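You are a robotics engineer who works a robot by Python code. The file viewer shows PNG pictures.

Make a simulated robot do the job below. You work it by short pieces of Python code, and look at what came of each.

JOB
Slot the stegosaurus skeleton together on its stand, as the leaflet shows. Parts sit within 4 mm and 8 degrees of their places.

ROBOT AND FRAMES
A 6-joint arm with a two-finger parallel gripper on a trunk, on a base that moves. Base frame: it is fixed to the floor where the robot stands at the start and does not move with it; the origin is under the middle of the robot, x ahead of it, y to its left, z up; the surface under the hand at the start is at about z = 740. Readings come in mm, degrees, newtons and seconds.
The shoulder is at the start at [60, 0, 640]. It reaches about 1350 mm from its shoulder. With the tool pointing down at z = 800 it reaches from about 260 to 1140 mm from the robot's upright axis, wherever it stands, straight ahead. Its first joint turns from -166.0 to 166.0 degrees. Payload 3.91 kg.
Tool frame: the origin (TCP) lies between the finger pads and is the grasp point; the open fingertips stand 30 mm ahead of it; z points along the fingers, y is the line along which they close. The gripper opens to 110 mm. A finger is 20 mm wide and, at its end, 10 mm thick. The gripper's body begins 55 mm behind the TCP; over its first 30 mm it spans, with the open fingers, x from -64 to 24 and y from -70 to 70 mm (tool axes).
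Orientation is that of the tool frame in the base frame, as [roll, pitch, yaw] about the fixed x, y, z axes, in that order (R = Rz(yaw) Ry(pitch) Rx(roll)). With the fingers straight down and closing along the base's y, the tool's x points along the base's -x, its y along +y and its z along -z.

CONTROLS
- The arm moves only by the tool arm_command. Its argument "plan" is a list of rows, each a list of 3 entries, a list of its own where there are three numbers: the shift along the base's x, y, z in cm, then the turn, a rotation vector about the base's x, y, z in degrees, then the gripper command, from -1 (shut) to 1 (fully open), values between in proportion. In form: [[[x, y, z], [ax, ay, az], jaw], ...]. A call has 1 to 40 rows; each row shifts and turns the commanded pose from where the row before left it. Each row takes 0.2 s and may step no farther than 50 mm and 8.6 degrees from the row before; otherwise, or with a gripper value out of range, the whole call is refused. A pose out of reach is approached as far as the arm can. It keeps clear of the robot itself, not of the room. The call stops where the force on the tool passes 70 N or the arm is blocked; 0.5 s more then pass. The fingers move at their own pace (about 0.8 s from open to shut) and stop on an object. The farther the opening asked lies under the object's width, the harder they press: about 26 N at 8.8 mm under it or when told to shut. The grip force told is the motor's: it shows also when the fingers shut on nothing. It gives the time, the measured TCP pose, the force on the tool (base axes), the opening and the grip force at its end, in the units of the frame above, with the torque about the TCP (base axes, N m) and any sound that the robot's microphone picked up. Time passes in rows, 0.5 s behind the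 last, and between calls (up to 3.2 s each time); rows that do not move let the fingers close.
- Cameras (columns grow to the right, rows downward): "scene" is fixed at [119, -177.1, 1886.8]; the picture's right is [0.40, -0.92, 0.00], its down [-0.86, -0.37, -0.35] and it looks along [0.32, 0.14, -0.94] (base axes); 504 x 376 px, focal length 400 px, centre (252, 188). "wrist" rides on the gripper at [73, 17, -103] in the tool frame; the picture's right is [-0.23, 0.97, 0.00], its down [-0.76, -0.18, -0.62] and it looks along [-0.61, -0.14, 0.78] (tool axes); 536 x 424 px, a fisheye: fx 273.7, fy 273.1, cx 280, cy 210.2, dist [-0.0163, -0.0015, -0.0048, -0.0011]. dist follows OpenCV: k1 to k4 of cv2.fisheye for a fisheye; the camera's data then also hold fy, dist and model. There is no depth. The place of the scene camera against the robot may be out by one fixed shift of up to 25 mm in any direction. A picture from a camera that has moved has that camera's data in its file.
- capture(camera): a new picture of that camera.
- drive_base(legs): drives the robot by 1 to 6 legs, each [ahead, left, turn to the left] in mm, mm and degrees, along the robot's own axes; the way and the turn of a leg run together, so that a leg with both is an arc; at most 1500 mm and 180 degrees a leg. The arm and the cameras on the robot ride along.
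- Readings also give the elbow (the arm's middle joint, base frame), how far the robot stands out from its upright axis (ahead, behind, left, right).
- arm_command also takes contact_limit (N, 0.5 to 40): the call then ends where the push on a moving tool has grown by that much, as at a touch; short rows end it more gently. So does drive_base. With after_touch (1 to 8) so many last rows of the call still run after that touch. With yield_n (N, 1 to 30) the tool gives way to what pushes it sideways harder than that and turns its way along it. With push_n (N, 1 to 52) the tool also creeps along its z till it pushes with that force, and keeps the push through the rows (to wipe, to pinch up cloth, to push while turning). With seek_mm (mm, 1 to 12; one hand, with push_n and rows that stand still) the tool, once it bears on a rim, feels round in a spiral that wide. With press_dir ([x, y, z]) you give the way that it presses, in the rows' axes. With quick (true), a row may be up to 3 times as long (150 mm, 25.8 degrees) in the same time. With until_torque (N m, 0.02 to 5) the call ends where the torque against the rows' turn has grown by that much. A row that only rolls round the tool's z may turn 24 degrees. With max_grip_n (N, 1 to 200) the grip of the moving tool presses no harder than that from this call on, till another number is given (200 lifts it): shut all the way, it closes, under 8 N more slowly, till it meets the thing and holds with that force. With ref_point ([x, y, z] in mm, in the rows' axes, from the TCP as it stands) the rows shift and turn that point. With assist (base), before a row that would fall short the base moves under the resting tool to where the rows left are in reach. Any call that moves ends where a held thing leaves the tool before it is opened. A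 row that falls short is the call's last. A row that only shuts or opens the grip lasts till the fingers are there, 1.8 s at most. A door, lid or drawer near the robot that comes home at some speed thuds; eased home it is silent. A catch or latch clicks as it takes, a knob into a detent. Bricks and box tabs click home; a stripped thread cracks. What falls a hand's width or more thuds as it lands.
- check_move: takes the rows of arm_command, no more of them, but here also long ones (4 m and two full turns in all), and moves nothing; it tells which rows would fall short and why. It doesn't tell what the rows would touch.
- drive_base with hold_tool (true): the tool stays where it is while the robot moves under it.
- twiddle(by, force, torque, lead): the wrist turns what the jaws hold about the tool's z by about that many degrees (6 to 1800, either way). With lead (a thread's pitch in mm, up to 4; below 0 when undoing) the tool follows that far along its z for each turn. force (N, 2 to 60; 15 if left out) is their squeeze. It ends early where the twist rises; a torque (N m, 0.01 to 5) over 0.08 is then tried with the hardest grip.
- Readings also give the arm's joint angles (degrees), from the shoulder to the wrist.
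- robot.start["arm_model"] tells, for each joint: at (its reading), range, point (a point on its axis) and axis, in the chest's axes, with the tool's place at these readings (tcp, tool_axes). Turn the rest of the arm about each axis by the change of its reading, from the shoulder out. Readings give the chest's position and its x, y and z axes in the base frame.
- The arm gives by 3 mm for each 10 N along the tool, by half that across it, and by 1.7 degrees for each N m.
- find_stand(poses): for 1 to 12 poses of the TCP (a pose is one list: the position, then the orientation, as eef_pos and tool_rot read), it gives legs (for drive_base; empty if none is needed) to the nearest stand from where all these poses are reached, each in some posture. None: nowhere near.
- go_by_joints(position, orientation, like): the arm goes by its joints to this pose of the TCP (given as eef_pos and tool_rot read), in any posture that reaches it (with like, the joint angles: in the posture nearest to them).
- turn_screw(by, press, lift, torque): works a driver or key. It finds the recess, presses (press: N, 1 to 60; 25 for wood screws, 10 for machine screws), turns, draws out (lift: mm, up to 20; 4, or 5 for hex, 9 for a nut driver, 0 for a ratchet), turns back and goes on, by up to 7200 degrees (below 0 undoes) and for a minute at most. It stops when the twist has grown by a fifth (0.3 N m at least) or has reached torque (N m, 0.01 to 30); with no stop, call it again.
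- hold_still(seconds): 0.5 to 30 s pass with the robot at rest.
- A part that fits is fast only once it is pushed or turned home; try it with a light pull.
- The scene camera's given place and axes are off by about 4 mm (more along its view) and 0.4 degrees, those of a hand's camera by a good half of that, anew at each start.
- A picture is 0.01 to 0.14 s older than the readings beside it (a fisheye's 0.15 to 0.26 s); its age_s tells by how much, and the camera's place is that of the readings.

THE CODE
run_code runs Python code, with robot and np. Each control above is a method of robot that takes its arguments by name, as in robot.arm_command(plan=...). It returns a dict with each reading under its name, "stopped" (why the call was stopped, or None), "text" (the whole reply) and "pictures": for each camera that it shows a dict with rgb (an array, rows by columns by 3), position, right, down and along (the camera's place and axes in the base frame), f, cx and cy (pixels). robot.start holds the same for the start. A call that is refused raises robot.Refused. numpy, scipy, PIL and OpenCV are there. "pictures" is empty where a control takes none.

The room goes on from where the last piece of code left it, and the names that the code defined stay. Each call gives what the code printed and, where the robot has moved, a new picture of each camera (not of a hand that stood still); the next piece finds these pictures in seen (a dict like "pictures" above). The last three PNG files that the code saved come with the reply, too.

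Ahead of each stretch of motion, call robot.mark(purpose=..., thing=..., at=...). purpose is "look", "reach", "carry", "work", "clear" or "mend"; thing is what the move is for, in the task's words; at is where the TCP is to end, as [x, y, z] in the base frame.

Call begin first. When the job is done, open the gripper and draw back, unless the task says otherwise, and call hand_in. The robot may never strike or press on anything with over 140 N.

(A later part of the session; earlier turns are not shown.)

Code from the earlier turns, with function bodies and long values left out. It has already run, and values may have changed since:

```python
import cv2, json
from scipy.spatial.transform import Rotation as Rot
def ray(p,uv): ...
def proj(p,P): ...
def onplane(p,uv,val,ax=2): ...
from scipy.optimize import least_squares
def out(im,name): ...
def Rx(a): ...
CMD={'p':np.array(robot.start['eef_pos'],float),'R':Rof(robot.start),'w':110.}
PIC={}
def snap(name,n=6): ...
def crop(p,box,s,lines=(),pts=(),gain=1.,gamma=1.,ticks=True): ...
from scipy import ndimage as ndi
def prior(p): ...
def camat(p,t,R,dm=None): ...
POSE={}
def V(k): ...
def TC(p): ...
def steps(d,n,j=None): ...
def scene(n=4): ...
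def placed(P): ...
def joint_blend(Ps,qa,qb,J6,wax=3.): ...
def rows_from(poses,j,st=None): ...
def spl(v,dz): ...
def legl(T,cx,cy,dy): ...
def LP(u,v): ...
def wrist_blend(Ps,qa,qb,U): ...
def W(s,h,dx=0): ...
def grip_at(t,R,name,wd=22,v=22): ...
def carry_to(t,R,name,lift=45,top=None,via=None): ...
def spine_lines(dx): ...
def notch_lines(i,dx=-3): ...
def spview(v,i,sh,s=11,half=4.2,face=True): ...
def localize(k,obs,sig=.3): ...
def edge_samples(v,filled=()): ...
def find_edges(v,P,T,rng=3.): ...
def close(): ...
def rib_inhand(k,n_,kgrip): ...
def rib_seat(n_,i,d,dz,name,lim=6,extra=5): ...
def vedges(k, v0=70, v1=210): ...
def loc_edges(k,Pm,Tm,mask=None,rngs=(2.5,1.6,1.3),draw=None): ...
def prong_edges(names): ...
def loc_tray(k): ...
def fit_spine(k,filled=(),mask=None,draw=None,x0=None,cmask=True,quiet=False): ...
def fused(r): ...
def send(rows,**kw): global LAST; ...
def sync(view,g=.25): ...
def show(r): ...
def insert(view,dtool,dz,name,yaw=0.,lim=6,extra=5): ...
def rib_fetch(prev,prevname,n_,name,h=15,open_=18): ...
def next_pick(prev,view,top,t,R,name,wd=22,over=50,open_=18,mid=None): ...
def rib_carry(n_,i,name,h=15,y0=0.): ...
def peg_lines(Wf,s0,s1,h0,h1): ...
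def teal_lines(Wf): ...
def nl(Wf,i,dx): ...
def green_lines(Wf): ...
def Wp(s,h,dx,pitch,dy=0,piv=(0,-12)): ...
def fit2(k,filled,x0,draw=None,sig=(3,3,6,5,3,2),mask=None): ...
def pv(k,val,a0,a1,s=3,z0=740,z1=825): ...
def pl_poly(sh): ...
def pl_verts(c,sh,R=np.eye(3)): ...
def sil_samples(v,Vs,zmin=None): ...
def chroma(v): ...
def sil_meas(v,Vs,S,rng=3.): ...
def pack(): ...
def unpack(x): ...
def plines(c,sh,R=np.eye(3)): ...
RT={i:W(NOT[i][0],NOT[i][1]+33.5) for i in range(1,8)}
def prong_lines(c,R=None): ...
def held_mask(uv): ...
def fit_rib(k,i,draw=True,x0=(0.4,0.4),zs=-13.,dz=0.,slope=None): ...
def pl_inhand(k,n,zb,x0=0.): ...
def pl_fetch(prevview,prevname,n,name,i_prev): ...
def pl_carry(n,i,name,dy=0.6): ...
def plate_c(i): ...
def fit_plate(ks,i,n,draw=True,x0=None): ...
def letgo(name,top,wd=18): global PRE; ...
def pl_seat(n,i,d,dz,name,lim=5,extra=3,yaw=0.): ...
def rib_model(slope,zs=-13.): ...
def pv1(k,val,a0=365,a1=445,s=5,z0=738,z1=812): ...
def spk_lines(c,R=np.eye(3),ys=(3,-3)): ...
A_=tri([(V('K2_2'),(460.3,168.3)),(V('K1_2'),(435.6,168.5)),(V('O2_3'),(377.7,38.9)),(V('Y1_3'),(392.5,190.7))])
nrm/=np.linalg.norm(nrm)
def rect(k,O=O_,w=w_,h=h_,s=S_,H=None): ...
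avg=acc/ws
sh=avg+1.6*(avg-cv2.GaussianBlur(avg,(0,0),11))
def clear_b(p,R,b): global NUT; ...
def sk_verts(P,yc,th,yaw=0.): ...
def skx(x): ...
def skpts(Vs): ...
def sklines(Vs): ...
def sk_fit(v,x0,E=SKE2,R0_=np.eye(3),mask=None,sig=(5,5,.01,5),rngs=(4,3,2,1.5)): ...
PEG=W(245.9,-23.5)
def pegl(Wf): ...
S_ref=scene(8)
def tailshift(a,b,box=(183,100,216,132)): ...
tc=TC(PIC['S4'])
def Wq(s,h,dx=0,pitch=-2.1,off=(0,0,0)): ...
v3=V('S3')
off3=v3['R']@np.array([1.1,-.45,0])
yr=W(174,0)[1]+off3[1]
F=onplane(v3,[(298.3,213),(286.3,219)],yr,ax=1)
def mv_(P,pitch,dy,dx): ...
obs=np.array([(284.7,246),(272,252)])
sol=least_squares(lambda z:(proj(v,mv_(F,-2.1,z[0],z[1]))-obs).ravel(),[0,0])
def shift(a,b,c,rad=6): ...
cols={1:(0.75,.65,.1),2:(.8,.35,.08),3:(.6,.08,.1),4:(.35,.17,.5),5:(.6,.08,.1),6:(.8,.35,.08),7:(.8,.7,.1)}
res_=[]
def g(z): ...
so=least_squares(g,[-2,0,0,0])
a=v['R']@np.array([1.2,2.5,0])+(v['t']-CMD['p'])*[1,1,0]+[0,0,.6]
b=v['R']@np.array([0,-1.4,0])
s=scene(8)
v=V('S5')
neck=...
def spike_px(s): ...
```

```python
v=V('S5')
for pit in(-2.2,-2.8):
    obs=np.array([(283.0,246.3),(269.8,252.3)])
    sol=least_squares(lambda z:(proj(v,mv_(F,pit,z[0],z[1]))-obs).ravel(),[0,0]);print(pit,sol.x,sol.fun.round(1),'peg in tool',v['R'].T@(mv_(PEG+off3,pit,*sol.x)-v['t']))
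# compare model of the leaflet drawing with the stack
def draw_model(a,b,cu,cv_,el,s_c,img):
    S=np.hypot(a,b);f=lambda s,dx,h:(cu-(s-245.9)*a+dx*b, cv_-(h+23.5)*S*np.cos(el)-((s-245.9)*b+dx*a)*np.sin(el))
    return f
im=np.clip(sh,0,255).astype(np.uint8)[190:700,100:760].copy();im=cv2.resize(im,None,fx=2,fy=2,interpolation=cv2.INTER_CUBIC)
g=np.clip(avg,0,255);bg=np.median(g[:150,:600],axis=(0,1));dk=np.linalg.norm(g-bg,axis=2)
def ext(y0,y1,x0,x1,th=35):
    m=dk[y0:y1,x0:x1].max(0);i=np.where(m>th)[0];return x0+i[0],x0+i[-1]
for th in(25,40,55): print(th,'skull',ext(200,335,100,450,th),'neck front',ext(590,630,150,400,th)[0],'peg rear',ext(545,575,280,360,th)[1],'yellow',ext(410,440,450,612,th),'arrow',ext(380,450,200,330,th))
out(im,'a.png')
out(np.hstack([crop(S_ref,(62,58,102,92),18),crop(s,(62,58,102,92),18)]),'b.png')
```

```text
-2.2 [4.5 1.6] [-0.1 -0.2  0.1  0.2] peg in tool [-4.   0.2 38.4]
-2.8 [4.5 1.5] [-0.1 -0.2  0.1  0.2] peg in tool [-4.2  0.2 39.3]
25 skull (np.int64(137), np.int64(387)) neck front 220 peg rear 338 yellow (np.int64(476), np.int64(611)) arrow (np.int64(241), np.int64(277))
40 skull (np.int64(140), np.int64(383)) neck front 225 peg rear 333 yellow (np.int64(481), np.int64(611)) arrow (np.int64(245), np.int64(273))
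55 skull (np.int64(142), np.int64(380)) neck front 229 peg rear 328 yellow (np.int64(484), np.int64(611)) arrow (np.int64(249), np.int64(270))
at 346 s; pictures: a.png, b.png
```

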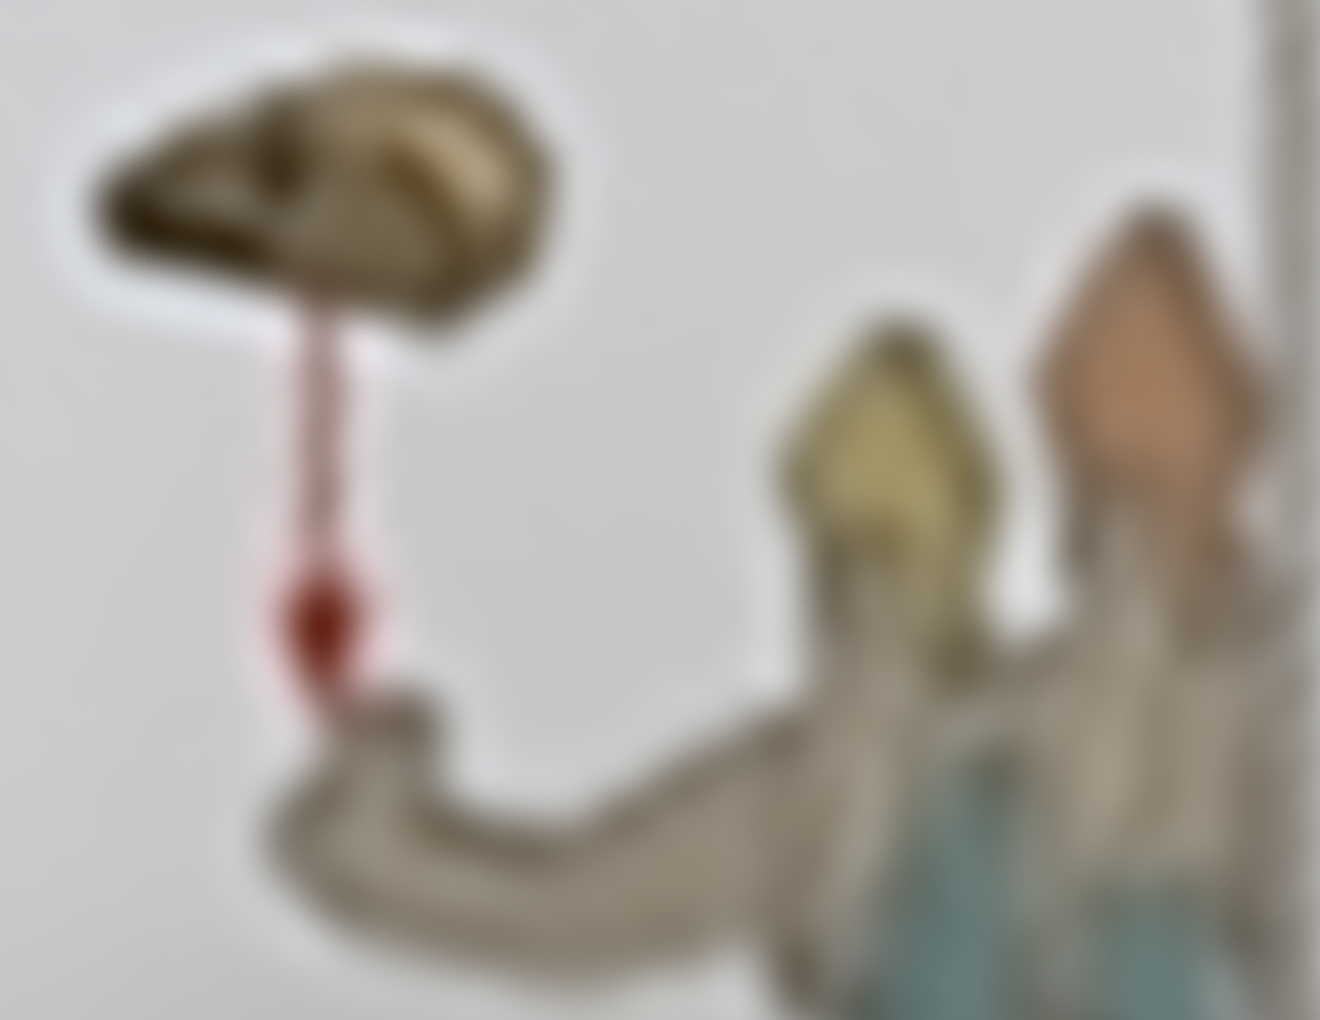

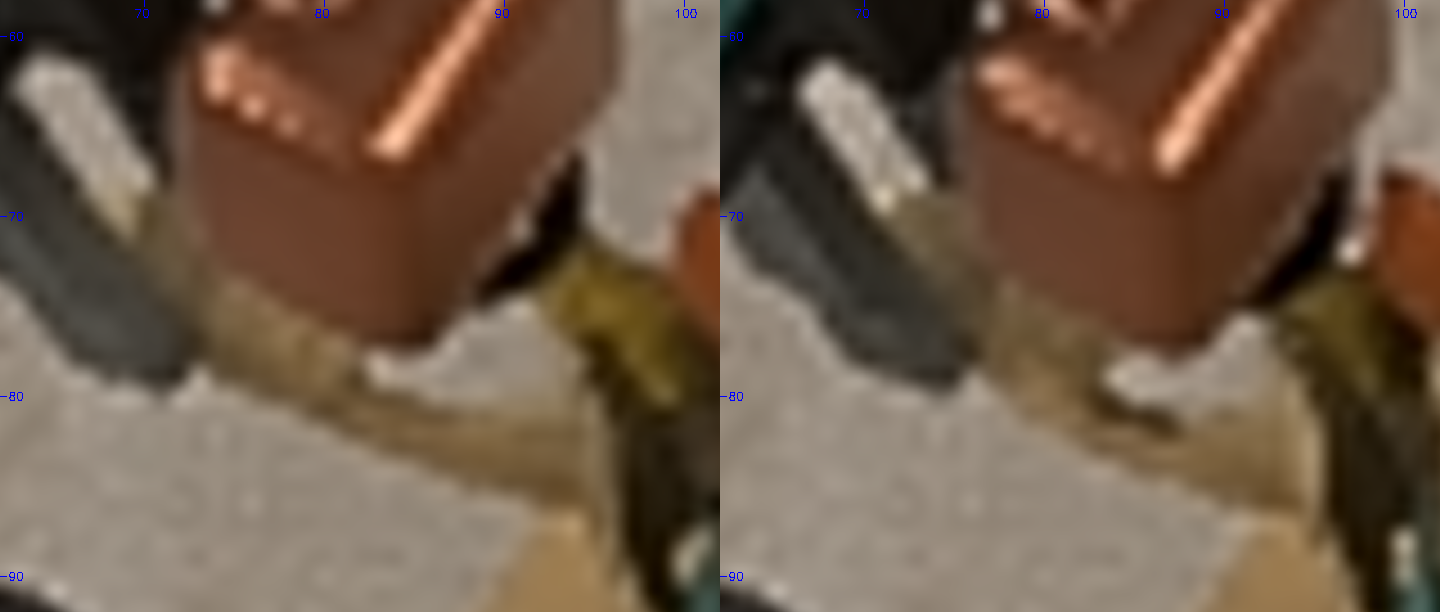

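```python
LP0=A_[0];LN=nrm
def hit(v,uv,kind):
    d=ray(v,uv)
    if kind=='L': t=((LP0-v['position'])@LN)/(d@LN)
    else: t=(kind-v['position'][2])/d[:,2]
    return v['position']+d*t[:,None]
def relloc(ref,cur,pts,it=3,pose=None):
    vr=ref;t,R=prior(PIC[cur]) if pose is None else pose;t0,R0=t.copy(),R.copy()
    for _ in range(it):
        vc=camat(PIC[cur],t,R);O=[];Ws=[]
        for uv,kind in pts:
            gx,gy=np.meshgrid(np.arange(-9,9.1,.5),np.arange(-9,9.1,.5));g=np.stack([gx.ravel()+uv[0],gy.ravel()+uv[1]],1)
            P=hit(vr,g,kind);q=proj(vc,P).astype(np.float32).reshape(gx.shape+(2,));g=g.astype(np.float32).reshape(gx.shape+(2,))
            if q.min()<2 or q[...,0].max()>533: continue
            A=cv2.remap(vr['f32'].astype(np.float32).mean(2),g[...,0],g[...,1],cv2.INTER_CUBIC);Bm=cv2.remap(vc['f32'].astype(np.float32).mean(2),q[...,0],q[...,1],cv2.INTER_CUBIC)
            H=np.eye(2,3,dtype=np.float32)
            try: cc,H=cv2.findTransformECC(A,Bm,H,cv2.MOTION_TRANSLATION,(3,50,1e-5),None,3)
            except: continue
            if cc<.85: continue
            P0=hit(vr,np.array([uv],float),kind)[0];P1=hit(vr,np.array([np.array(uv)+H[:,2]*.5]),kind)[0];O.append((P0,proj(vc,P1)))
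        Pw=np.array([a for a,b in O]);Uq=np.array([b for a,b in O])
        def f(z):
            return np.r_[((proj(camat(PIC[cur],t0+z[:3],Rot.from_rotvec(z[3:],degrees=True).as_matrix()@R0),Pw)-Uq)/.25).ravel(),z[:3]/2,z[3:]/.15]
        so=least_squares(f,np.zeros(6),loss='soft_l1');z=so.x;t=t0+z[:3];R=Rot.from_rotvec(z[3:],degrees=True).as_matrix()@R0
    print(cur,'n',len(O),'corr',z.round(2).tolist(),'t',t.round(2).tolist(),'med',np.median(np.abs(so.fun[:-6])*.25).round(2))
    return t,R
def leafpts(v):
    g=v['f32'].mean(2).astype(np.float32);m=np.zeros(g.shape,np.uint8);m[:215,385:525]=1
    c=cv2.goodFeaturesToTrack(g,80,.03,9,mask=m)[:,0];P=hit(v,c,'L')
    return [(tuple(u),'L') for u,p_ in zip(c,P) if p_[2]>752 and p_[1]<556 and p_[2]<930]
v3=V('S3');pts=leafpts(v3)+[((83,141),745.),((207,168),760.),((131,187),760.),((354,130),766.)];print(len(pts))
for k in('S4','S5'): POSE[k]=relloc(v3,k,pts)
for k,obs,pit in(('S4',[(284.7,246),(272,252)],-2.2),('S5',[(283.0,246.3),(269.8,252.3)],-2.5)):
    v=V(k);sol=least_squares(lambda z:(proj(v,mv_(F,pit,z[0],z[1]))-np.array(obs)).ravel(),[0,0]);print(k,sol.x,'peg in tool',v['R'].T@(mv_(PEG+off3,pit,*sol.x)-v['t']))
# S3 against an older, pre-drive picture
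t_,R_=relloc(V('Y1_3'),'S3',leafpts(V('Y1_3')));t_,R_=relloc(V('Y1_2'),'S3',leafpts(V('Y1_2')))
```

```text
55
S4 n 50 corr [-1.1, -0.43, -0.33, 0.02, 0.19, 0.08] t [607.4, 576.93, 898.78] med 0.06
S5 n 51 corr [-0.36, -0.13, 0.25, 0.02, 0.21, 0.05] t [609.39, 578.56, 897.9] med 0.06
S4 [1.6 0.5] peg in tool [-5.2  1.6 39.5]
S5 [4.1 1. ] peg in tool [-4.4  0.2 39.1]
S3 n 63 corr [1.34, -0.14, -1.44, -0.04, 0.04, -0.04] t [594.62, 566.98, 924.15] med 0.03
S3 n 53 corr [1.68, -0.63, -0.77, -0.12, -0.01, -0.09] t [594.97, 566.49, 924.83] med 0.03
at 346 s; pictures: none, as the robot has not moved
```

```python
sync('S5',.3)
robot.mark(purpose='mend',thing='skull',at=[609.,577.6,905.])
r=send(steps([-.3,-.6,5],5,-1)+steps([-.2,-.3,2.2],2,-1))
p=snap('S6',12);s=scene(10);POSE['S6']=relloc(v3,'S6',pts);v=V('S6')
def neckl(v,y,zt,xs=-6.5): return [np.array([v['t']+v['R']@(np.array([xs,y,0])+[s_-245.9,dx,-(h_+23.5)+zt]) for s_,h_ in[(239.9,-37.5),(222.9,-37.5),(176.4,-3.5)]]) for dx in(-3,3)]
zt=v['t'][2]-1.0-PEG[2];print(zt)
out(np.hstack([crop(v,(245,180,325,270),9,gamma=.8),crop(v,(245,180,325,270),9,gamma=.8,lines=neckl(v,.8,zt))]),'b.png')
out(np.vstack([crop(S_ref,(55,50,225,140),7),crop(s,(55,50,225,140),7)]),'a.png')
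def track(a,b,box):
    A=crop(a,box,6,ticks=False).astype(np.float32)[...,2];B_=crop(b,box,6,ticks=False).astype(np.float32)[...,2]
    H=np.eye(2,3,dtype=np.float32)
    try: cc,H=cv2.findTransformECC(A,B_,H,cv2.MOTION_TRANSLATION,(3,100,1e-6),None,5);return (H[:,2]/6).round(2).tolist(),round(cc,2)
    except: return None
print('tip',track(S_ref,s,(207,121,218,131)),'tail',track(S_ref,s,(176,108,185,116)),'spikes',track(S_ref,s,(184,115,207,131)))
np.set_printoptions(precision=3);print('J x,y,z',[proj(s,W(-195,-30)+e)-proj(s,W(-195,-30)) for e in np.eye(3)])
```

```text
t 347.8 pos [607.9, 577.2, 903.6] err [-1.1 -0.5 -1.7] rerr [0.07, -0.1, -0.15] F [-0.4, 1.2, -1.2] M [-0.01, 0.0, -0.03] w 21.8 g 25.9 stop 
S6 n 52 corr [0.07, -0.13, -0.96, -0.02, 0.19, 0.03] t [608.56, 577.07, 903.27] med 0.04
39.36594596812017
tip ([-0.25, 0.7200000286102295], 0.84) tail ([-0.8500000238418579, 0.03999999910593033], 0.96) spikes ([-0.33000001311302185, 0.30000001192092896], 0.94)
J x,y,z [array([ 0.148, -0.281]), array([-0.313, -0.122]), array([-0.03 , -0.169])]
at 348 s; pictures: scene, wrist, b.png, a.png
```

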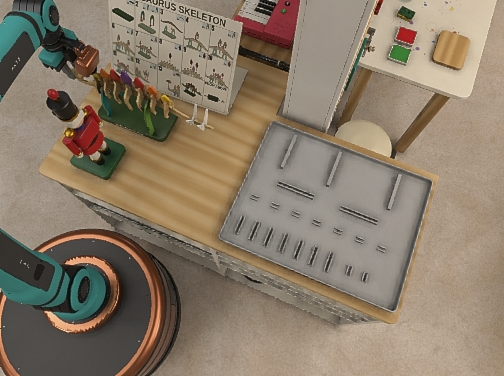

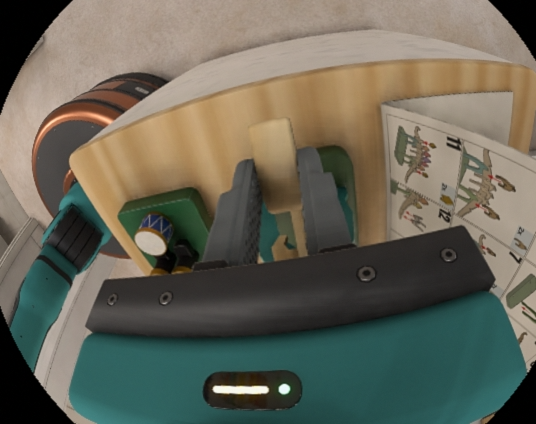

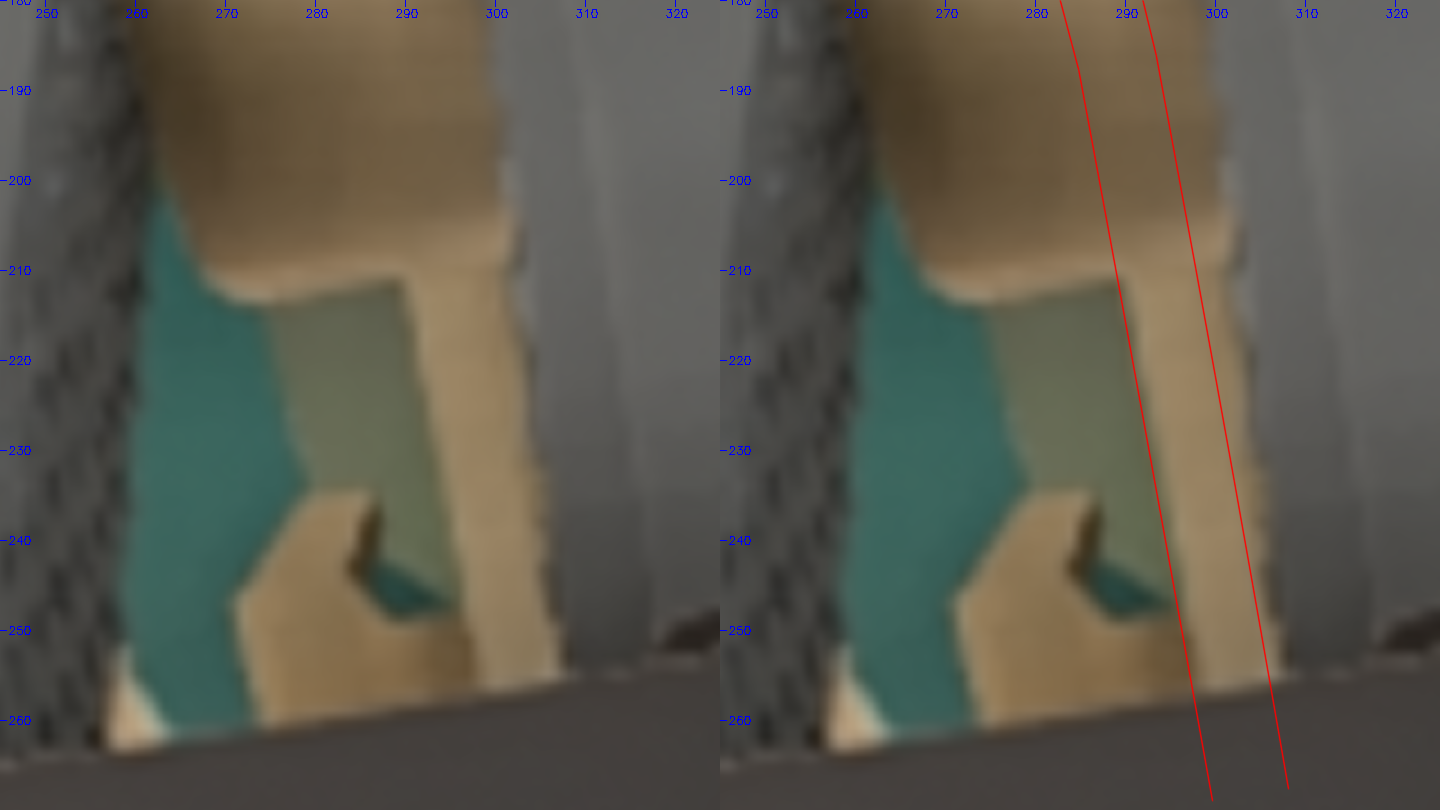

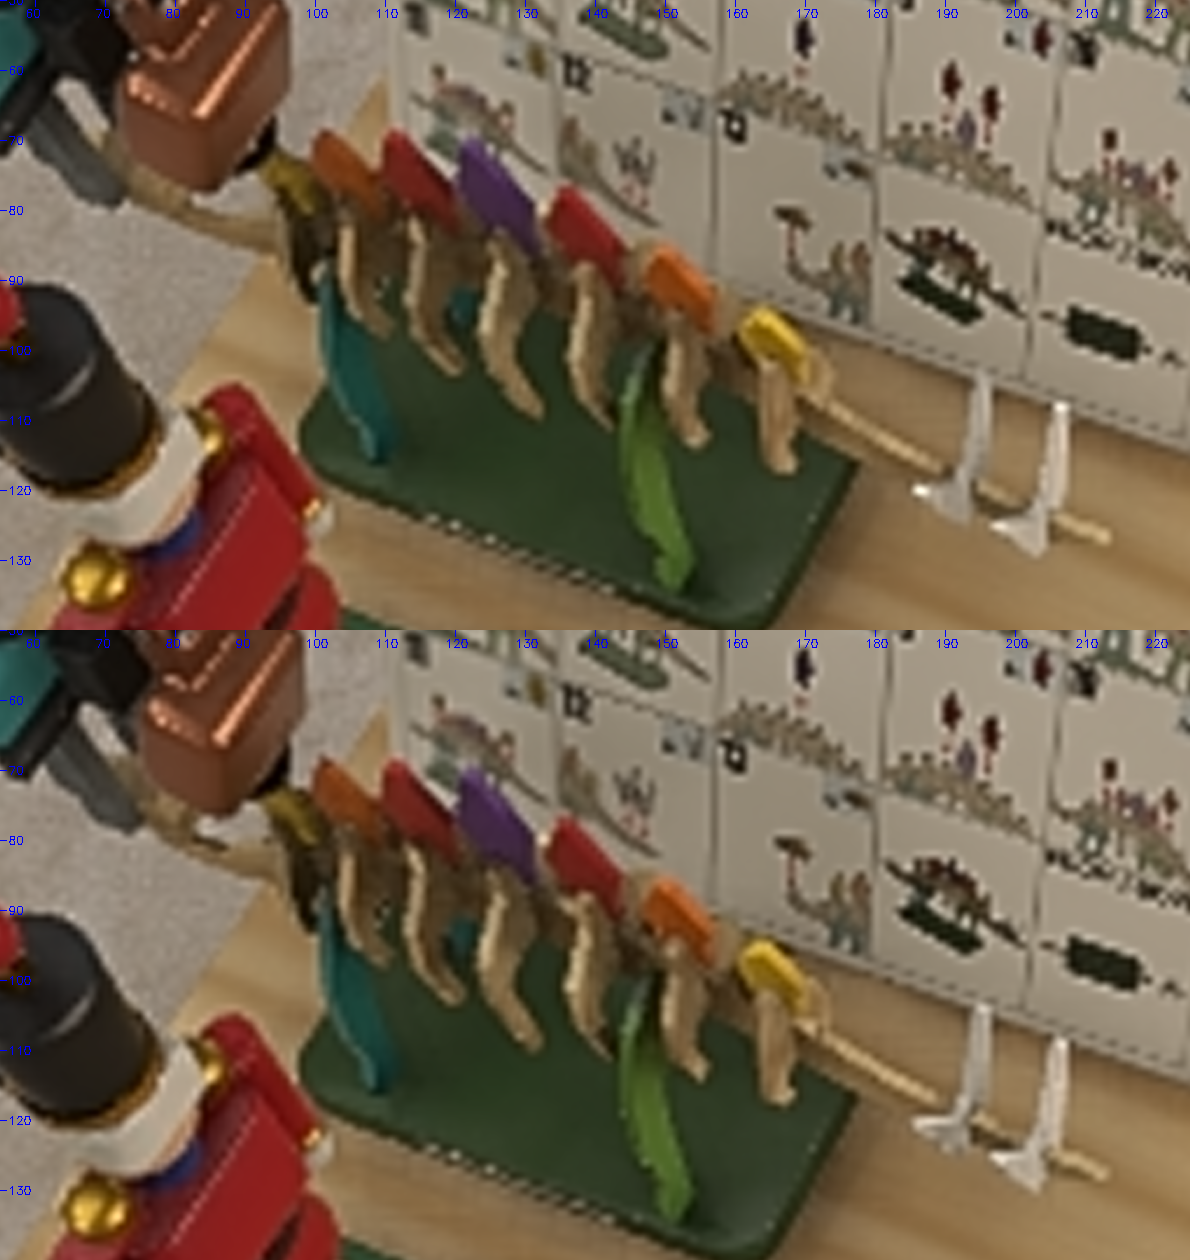

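```python
print(CMD['p'],v['t']);sync('S6',.3)
ey=v['R']@np.array([0,1.,0]);ex=v['R']@np.array([1.,0,0])
c0=(v['t']-CMD['p'])*[1,1,0]+.75*ey+.4*ex
zend=v['t'][2]-1.1-4.3;N=18
dz_=(CMD['p'][2]-1.2-zend)/N;print(c0,dz_)
rows=steps(c0+[0,0,-1.2],1,-1);prev=0
for k in range(1,N+1):
    o=1.45*[0,1,0,-1][k%4];rows+=steps(ey*(o-prev)+[0,0,-dz_],1,-1);prev=o
robot.mark(purpose='mend',thing='skull',at=[float(a) for a in v['t']+.75*ey+.4*ex-[0,0,5.4]])
r=send(rows)
p=snap('S7',12);s=scene(10);POSE['S7']=relloc(v3,'S7',pts);v=V('S7')
zt=v['t'][2]-1.0-PEG[2];print(zt)
print('tip',track(S_ref,s,(207,121,218,131)),'spikes',track(S_ref,s,(184,115,207,131)))
out(np.hstack([crop(v,(245,180,325,270),9,gamma=.8),crop(v,(245,180,325,270),9,gamma=.8,lines=neckl(v,.8,zt))]),'b.png')
out(np.vstack([crop(S_ref,(55,50,225,140),7),crop(s,(55,50,225,140),7)]),'a.png')
```

```text
[609.035 577.665 905.311] [608.56  577.069 903.266]
[ 0.416 -0.014 -0.003] 0.31285818812321825
t 351.9 pos [608.5, 577.8, 899.8] err [-0.808  0.328  1.937] rerr [-0.04, -0.14, -0.09] F [0.7, 0.3, 1.8] M [-0.02, -0.01, 0.01] w 21.8 g 25.9 stop 
S7 n 51 corr [-0.37, -0.7, -0.23, 0.05, 0.19, 0.03] t [608.76, 577.08, 899.89] med 0.05
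35.98563079763903
tip ([-0.7900000214576721, -1.0], 0.94) spikes ([-0.9900000095367432, -1.3899999856948853], 0.93)
at 352 s; pictures: scene, wrist, b.png, a.png
```

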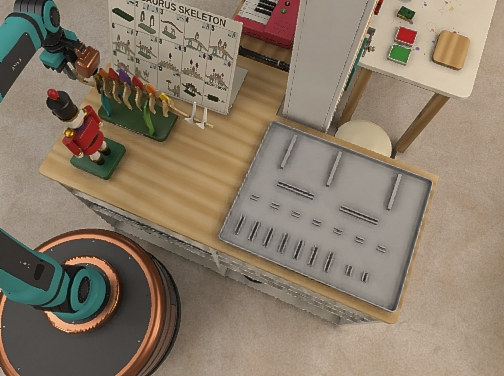

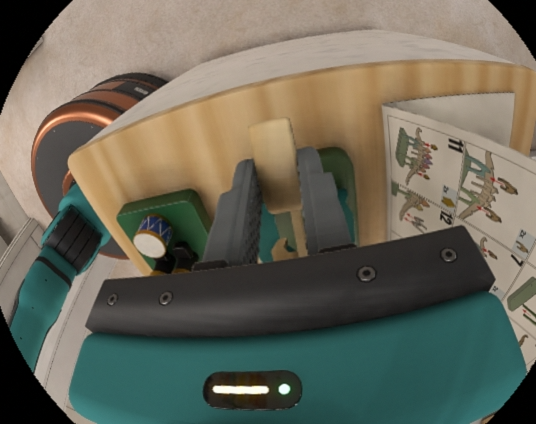

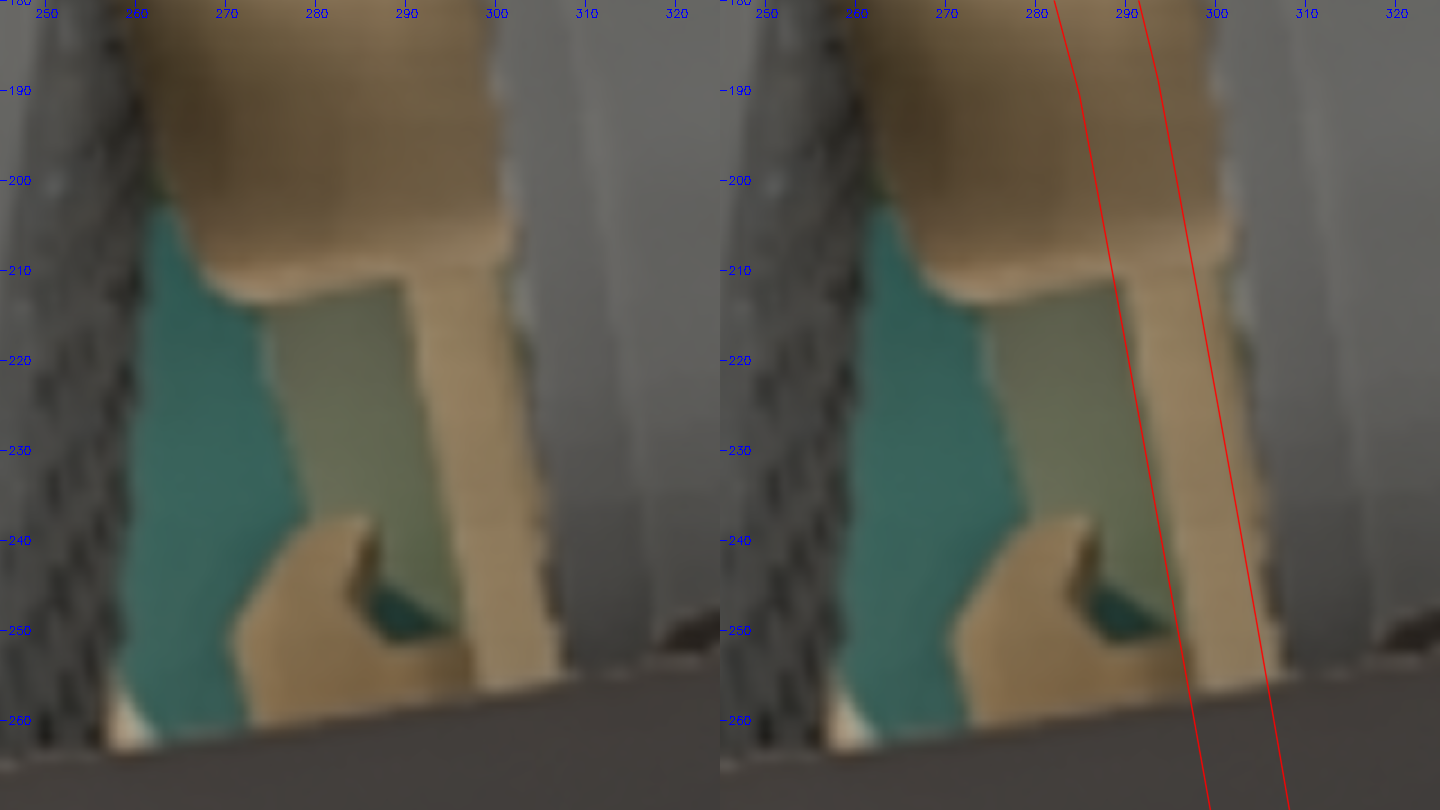

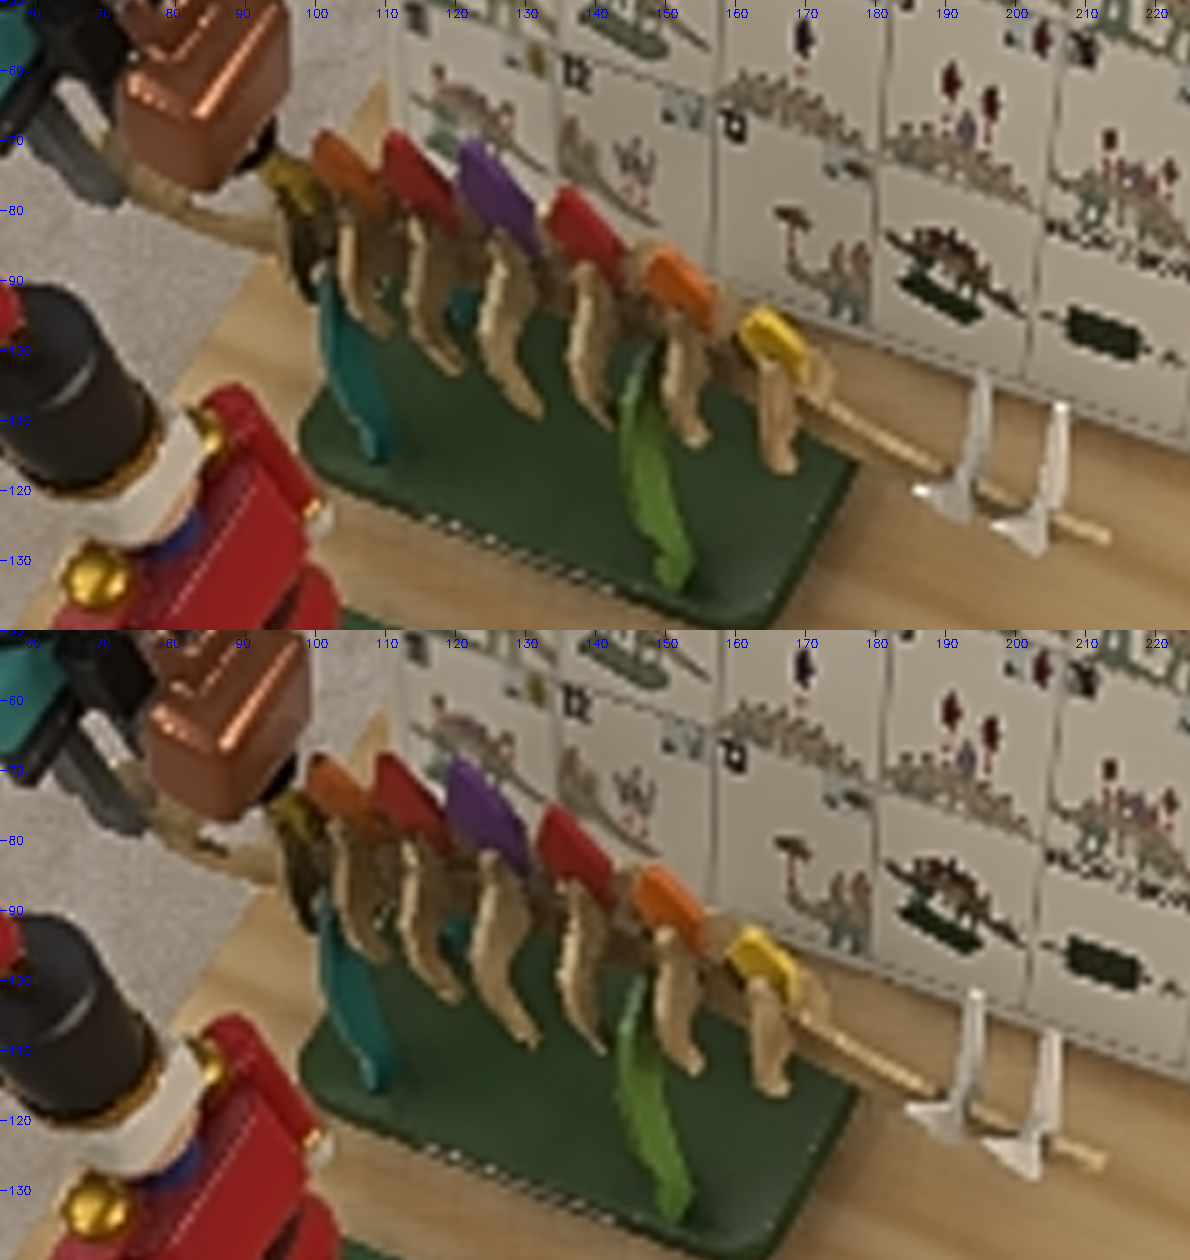

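```python
ey=v['R']@np.array([0,1.,0]);ex=v['R']@np.array([1.,0,0])
a=3.0*ey+.5*ex;a[2]=0
robot.mark(purpose='mend',thing='skull',at=[float(z) for z in v['t']+a])
r=send(steps(a,4,-1)+steps([0,0,0],2,-1))
def look(k):
    global s,v,zt
    p=snap(k,12);s=scene(10);POSE[k]=relloc(v3,k,pts);v=V(k)
    zt=v['t'][2]-1.0-PEG[2];print('zt',round(zt,1),'tip',track(S_ref,s,(207,121,218,131)),'spikes',track(S_ref,s,(184,115,207,131)),'stand',track(S_ref,s,(155,133,172,144)),track(S_ref,s,(96,110,106,120)))
    tc=TC(PIC[k]);g=PIC[k]['f32'];o=[]
    for vv in(216,222,228,234):
        pr=g[vv,:,0]-.0*g[vv,:,1];u0=int(289+(vv-212)*.18);seg=pr[u0-5:u0+7];d_=seg[2:]-seg[:-2];i=int(np.argmax(d_[1:-1]))+1
        u=u0-5+1+i+.5*(d_[i-1]-d_[i+1])/(d_[i-1]-2*d_[i]+d_[i+1]);zz=max(zt,37.5)+5-(vv-212)*.42
        o.append(round(float(onplane(tc,[(u,vv)],zz)[0][1]+3),2))
    print('neck y',o)
    out(np.hstack([crop(v,(245,180,325,270),9,gamma=.8),crop(v,(245,180,325,270),9,gamma=.8,lines=neckl(v,.8,zt))]),'b.png')
    out(np.vstack([crop(S_ref,(55,50,225,140),7),crop(s,(55,50,225,140),7)]),'a.png')
look('S8')
```

```text
t 353.3 pos [609.3, 578.0, 898.3] err [-3.006  0.016  0.437] rerr [-0.04, -0.14, -0.09] F [-0.2, 0.1, 2.5] M [0.0, -0.03, 0.0] w 21.8 g 26.2 stop 
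S8 n 50 corr [-0.07, -0.3, 0.06, 0.05, 0.14, 0.05] t [610.08, 578.23, 898.53] med 0.06
zt 34.6 tip ([-2.0, -0.20999999344348907], 0.93) spikes ([-2.4000000953674316, -0.7200000286102295], 0.88) stand ([-0.009999999776482582, -0.019999999552965164], 1.0) ([0.009999999776482582, -0.009999999776482582], 0.99)
neck y [0.82, 0.87, 0.28, 0.49]
at 353 s; pictures: scene, wrist, b.png, a.png
```

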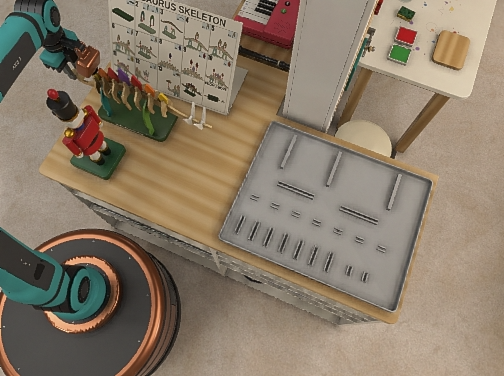

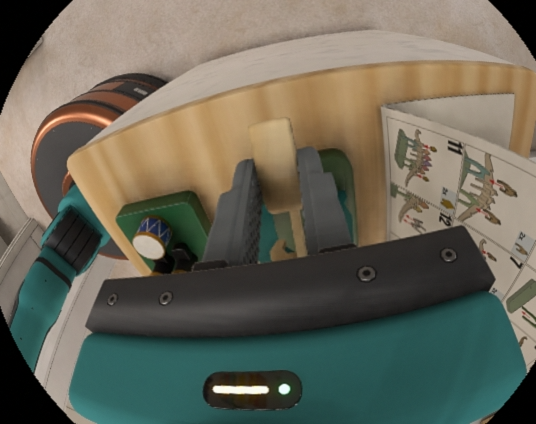

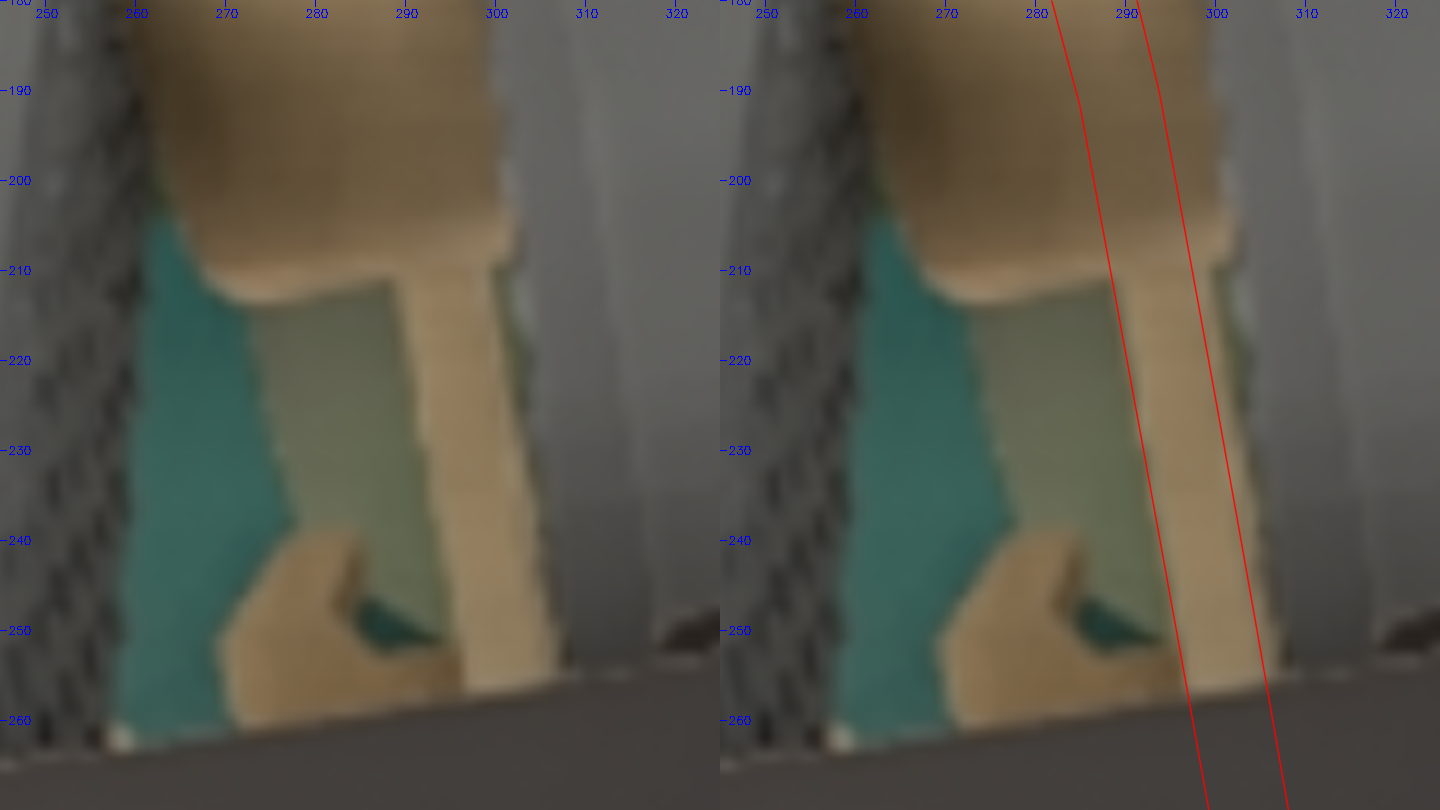

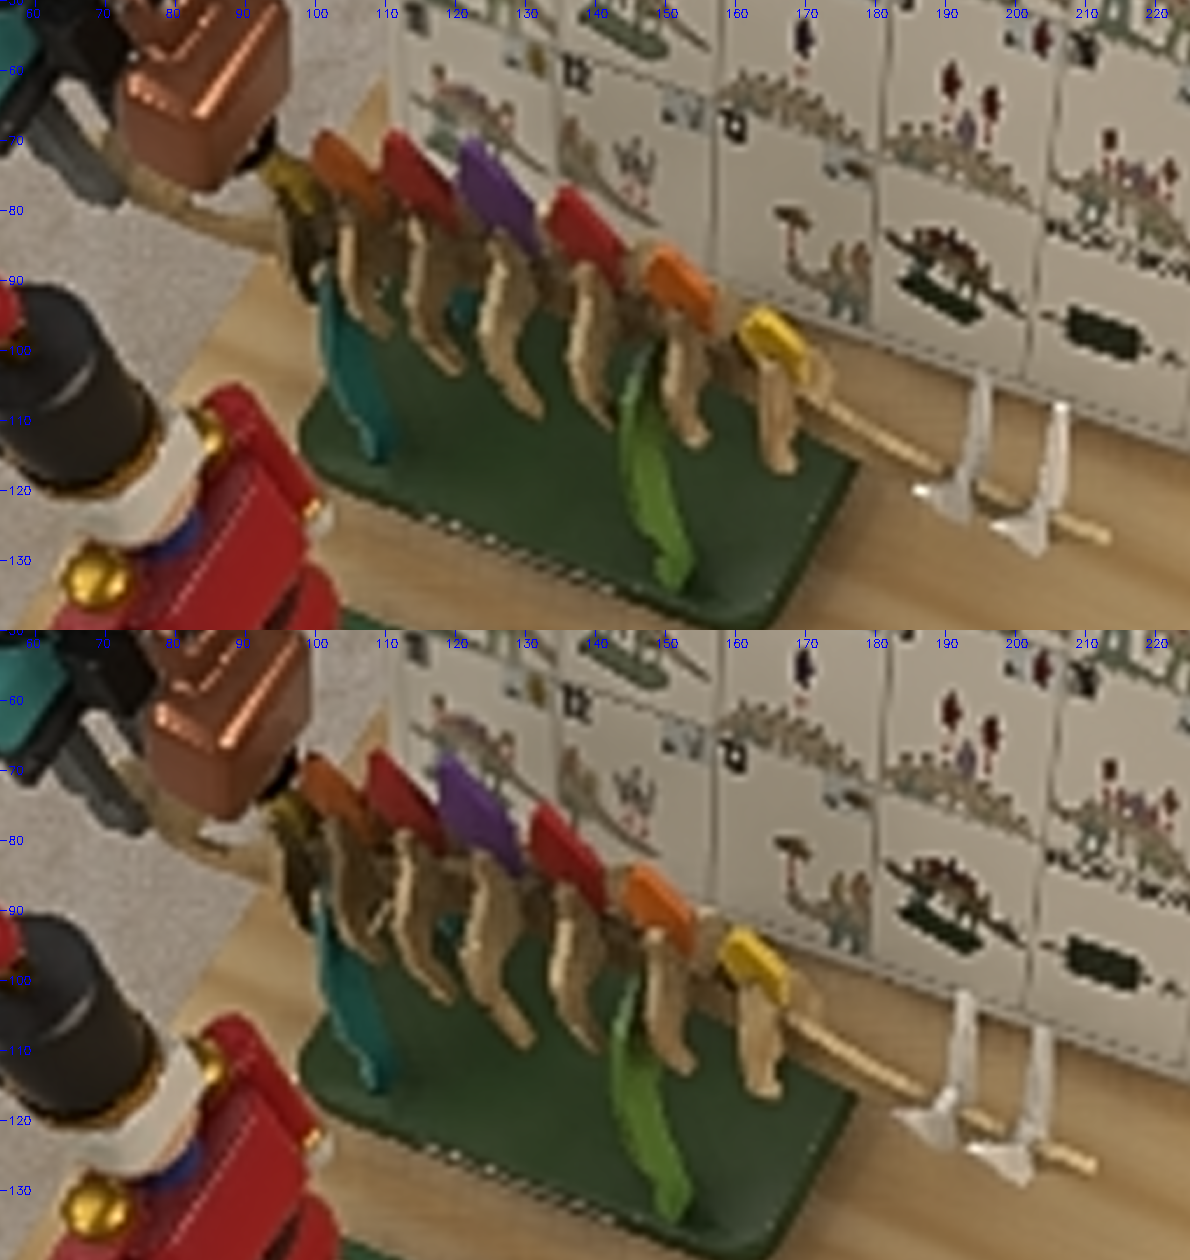

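```python
print(CMD['p'],v['t'])
CMD['p']=np.array([CMD['p'][0]-.75,CMD['p'][1]-.1,CMD['p'][2]+.3])
t1=np.array([607.6,577.2,901.5]);t2=np.array([607.6,577.2,904.3]);t3=np.array([608.4,577.4,904.6])
robot.mark(purpose='mend',thing='skull',at=[float(z) for z in t3])
r=send(steps(t1-CMD['p'],4,-1)+steps(t2-t1,2,-1)+steps(t3-t2,1,-1))
look('S9')
```

```text
[612.306 577.984 897.863] [610.077 578.227 898.527]
t 355.2 pos [610.0, 577.2, 903.6] err [ 1.6 -0.2 -1. ] rerr [0.06, -0.14, -0.09] F [0.8, -0.1, -1.1] M [-0.01, -0.01, 0.02] w 21.5 g 25.7 stop 
S9 n 51 corr [-2.57, -0.52, 0.21, -0.02, 0.15, 0.0] t [606.84, 576.84, 904.27] med 0.05
zt 40.4 tip ([-0.23999999463558197, 0.03999999910593033], 0.88) spikes ([-0.05999999865889549, 0.05999999865889549], 0.98) stand ([-0.009999999776482582, -0.009999999776482582], 1.0) ([0.009999999776482582, -0.009999999776482582], 1.0)
neck y [2.35, 2.41, 2.46, 2.54]
at 355 s; pictures: scene, wrist, b.png, a.png
```

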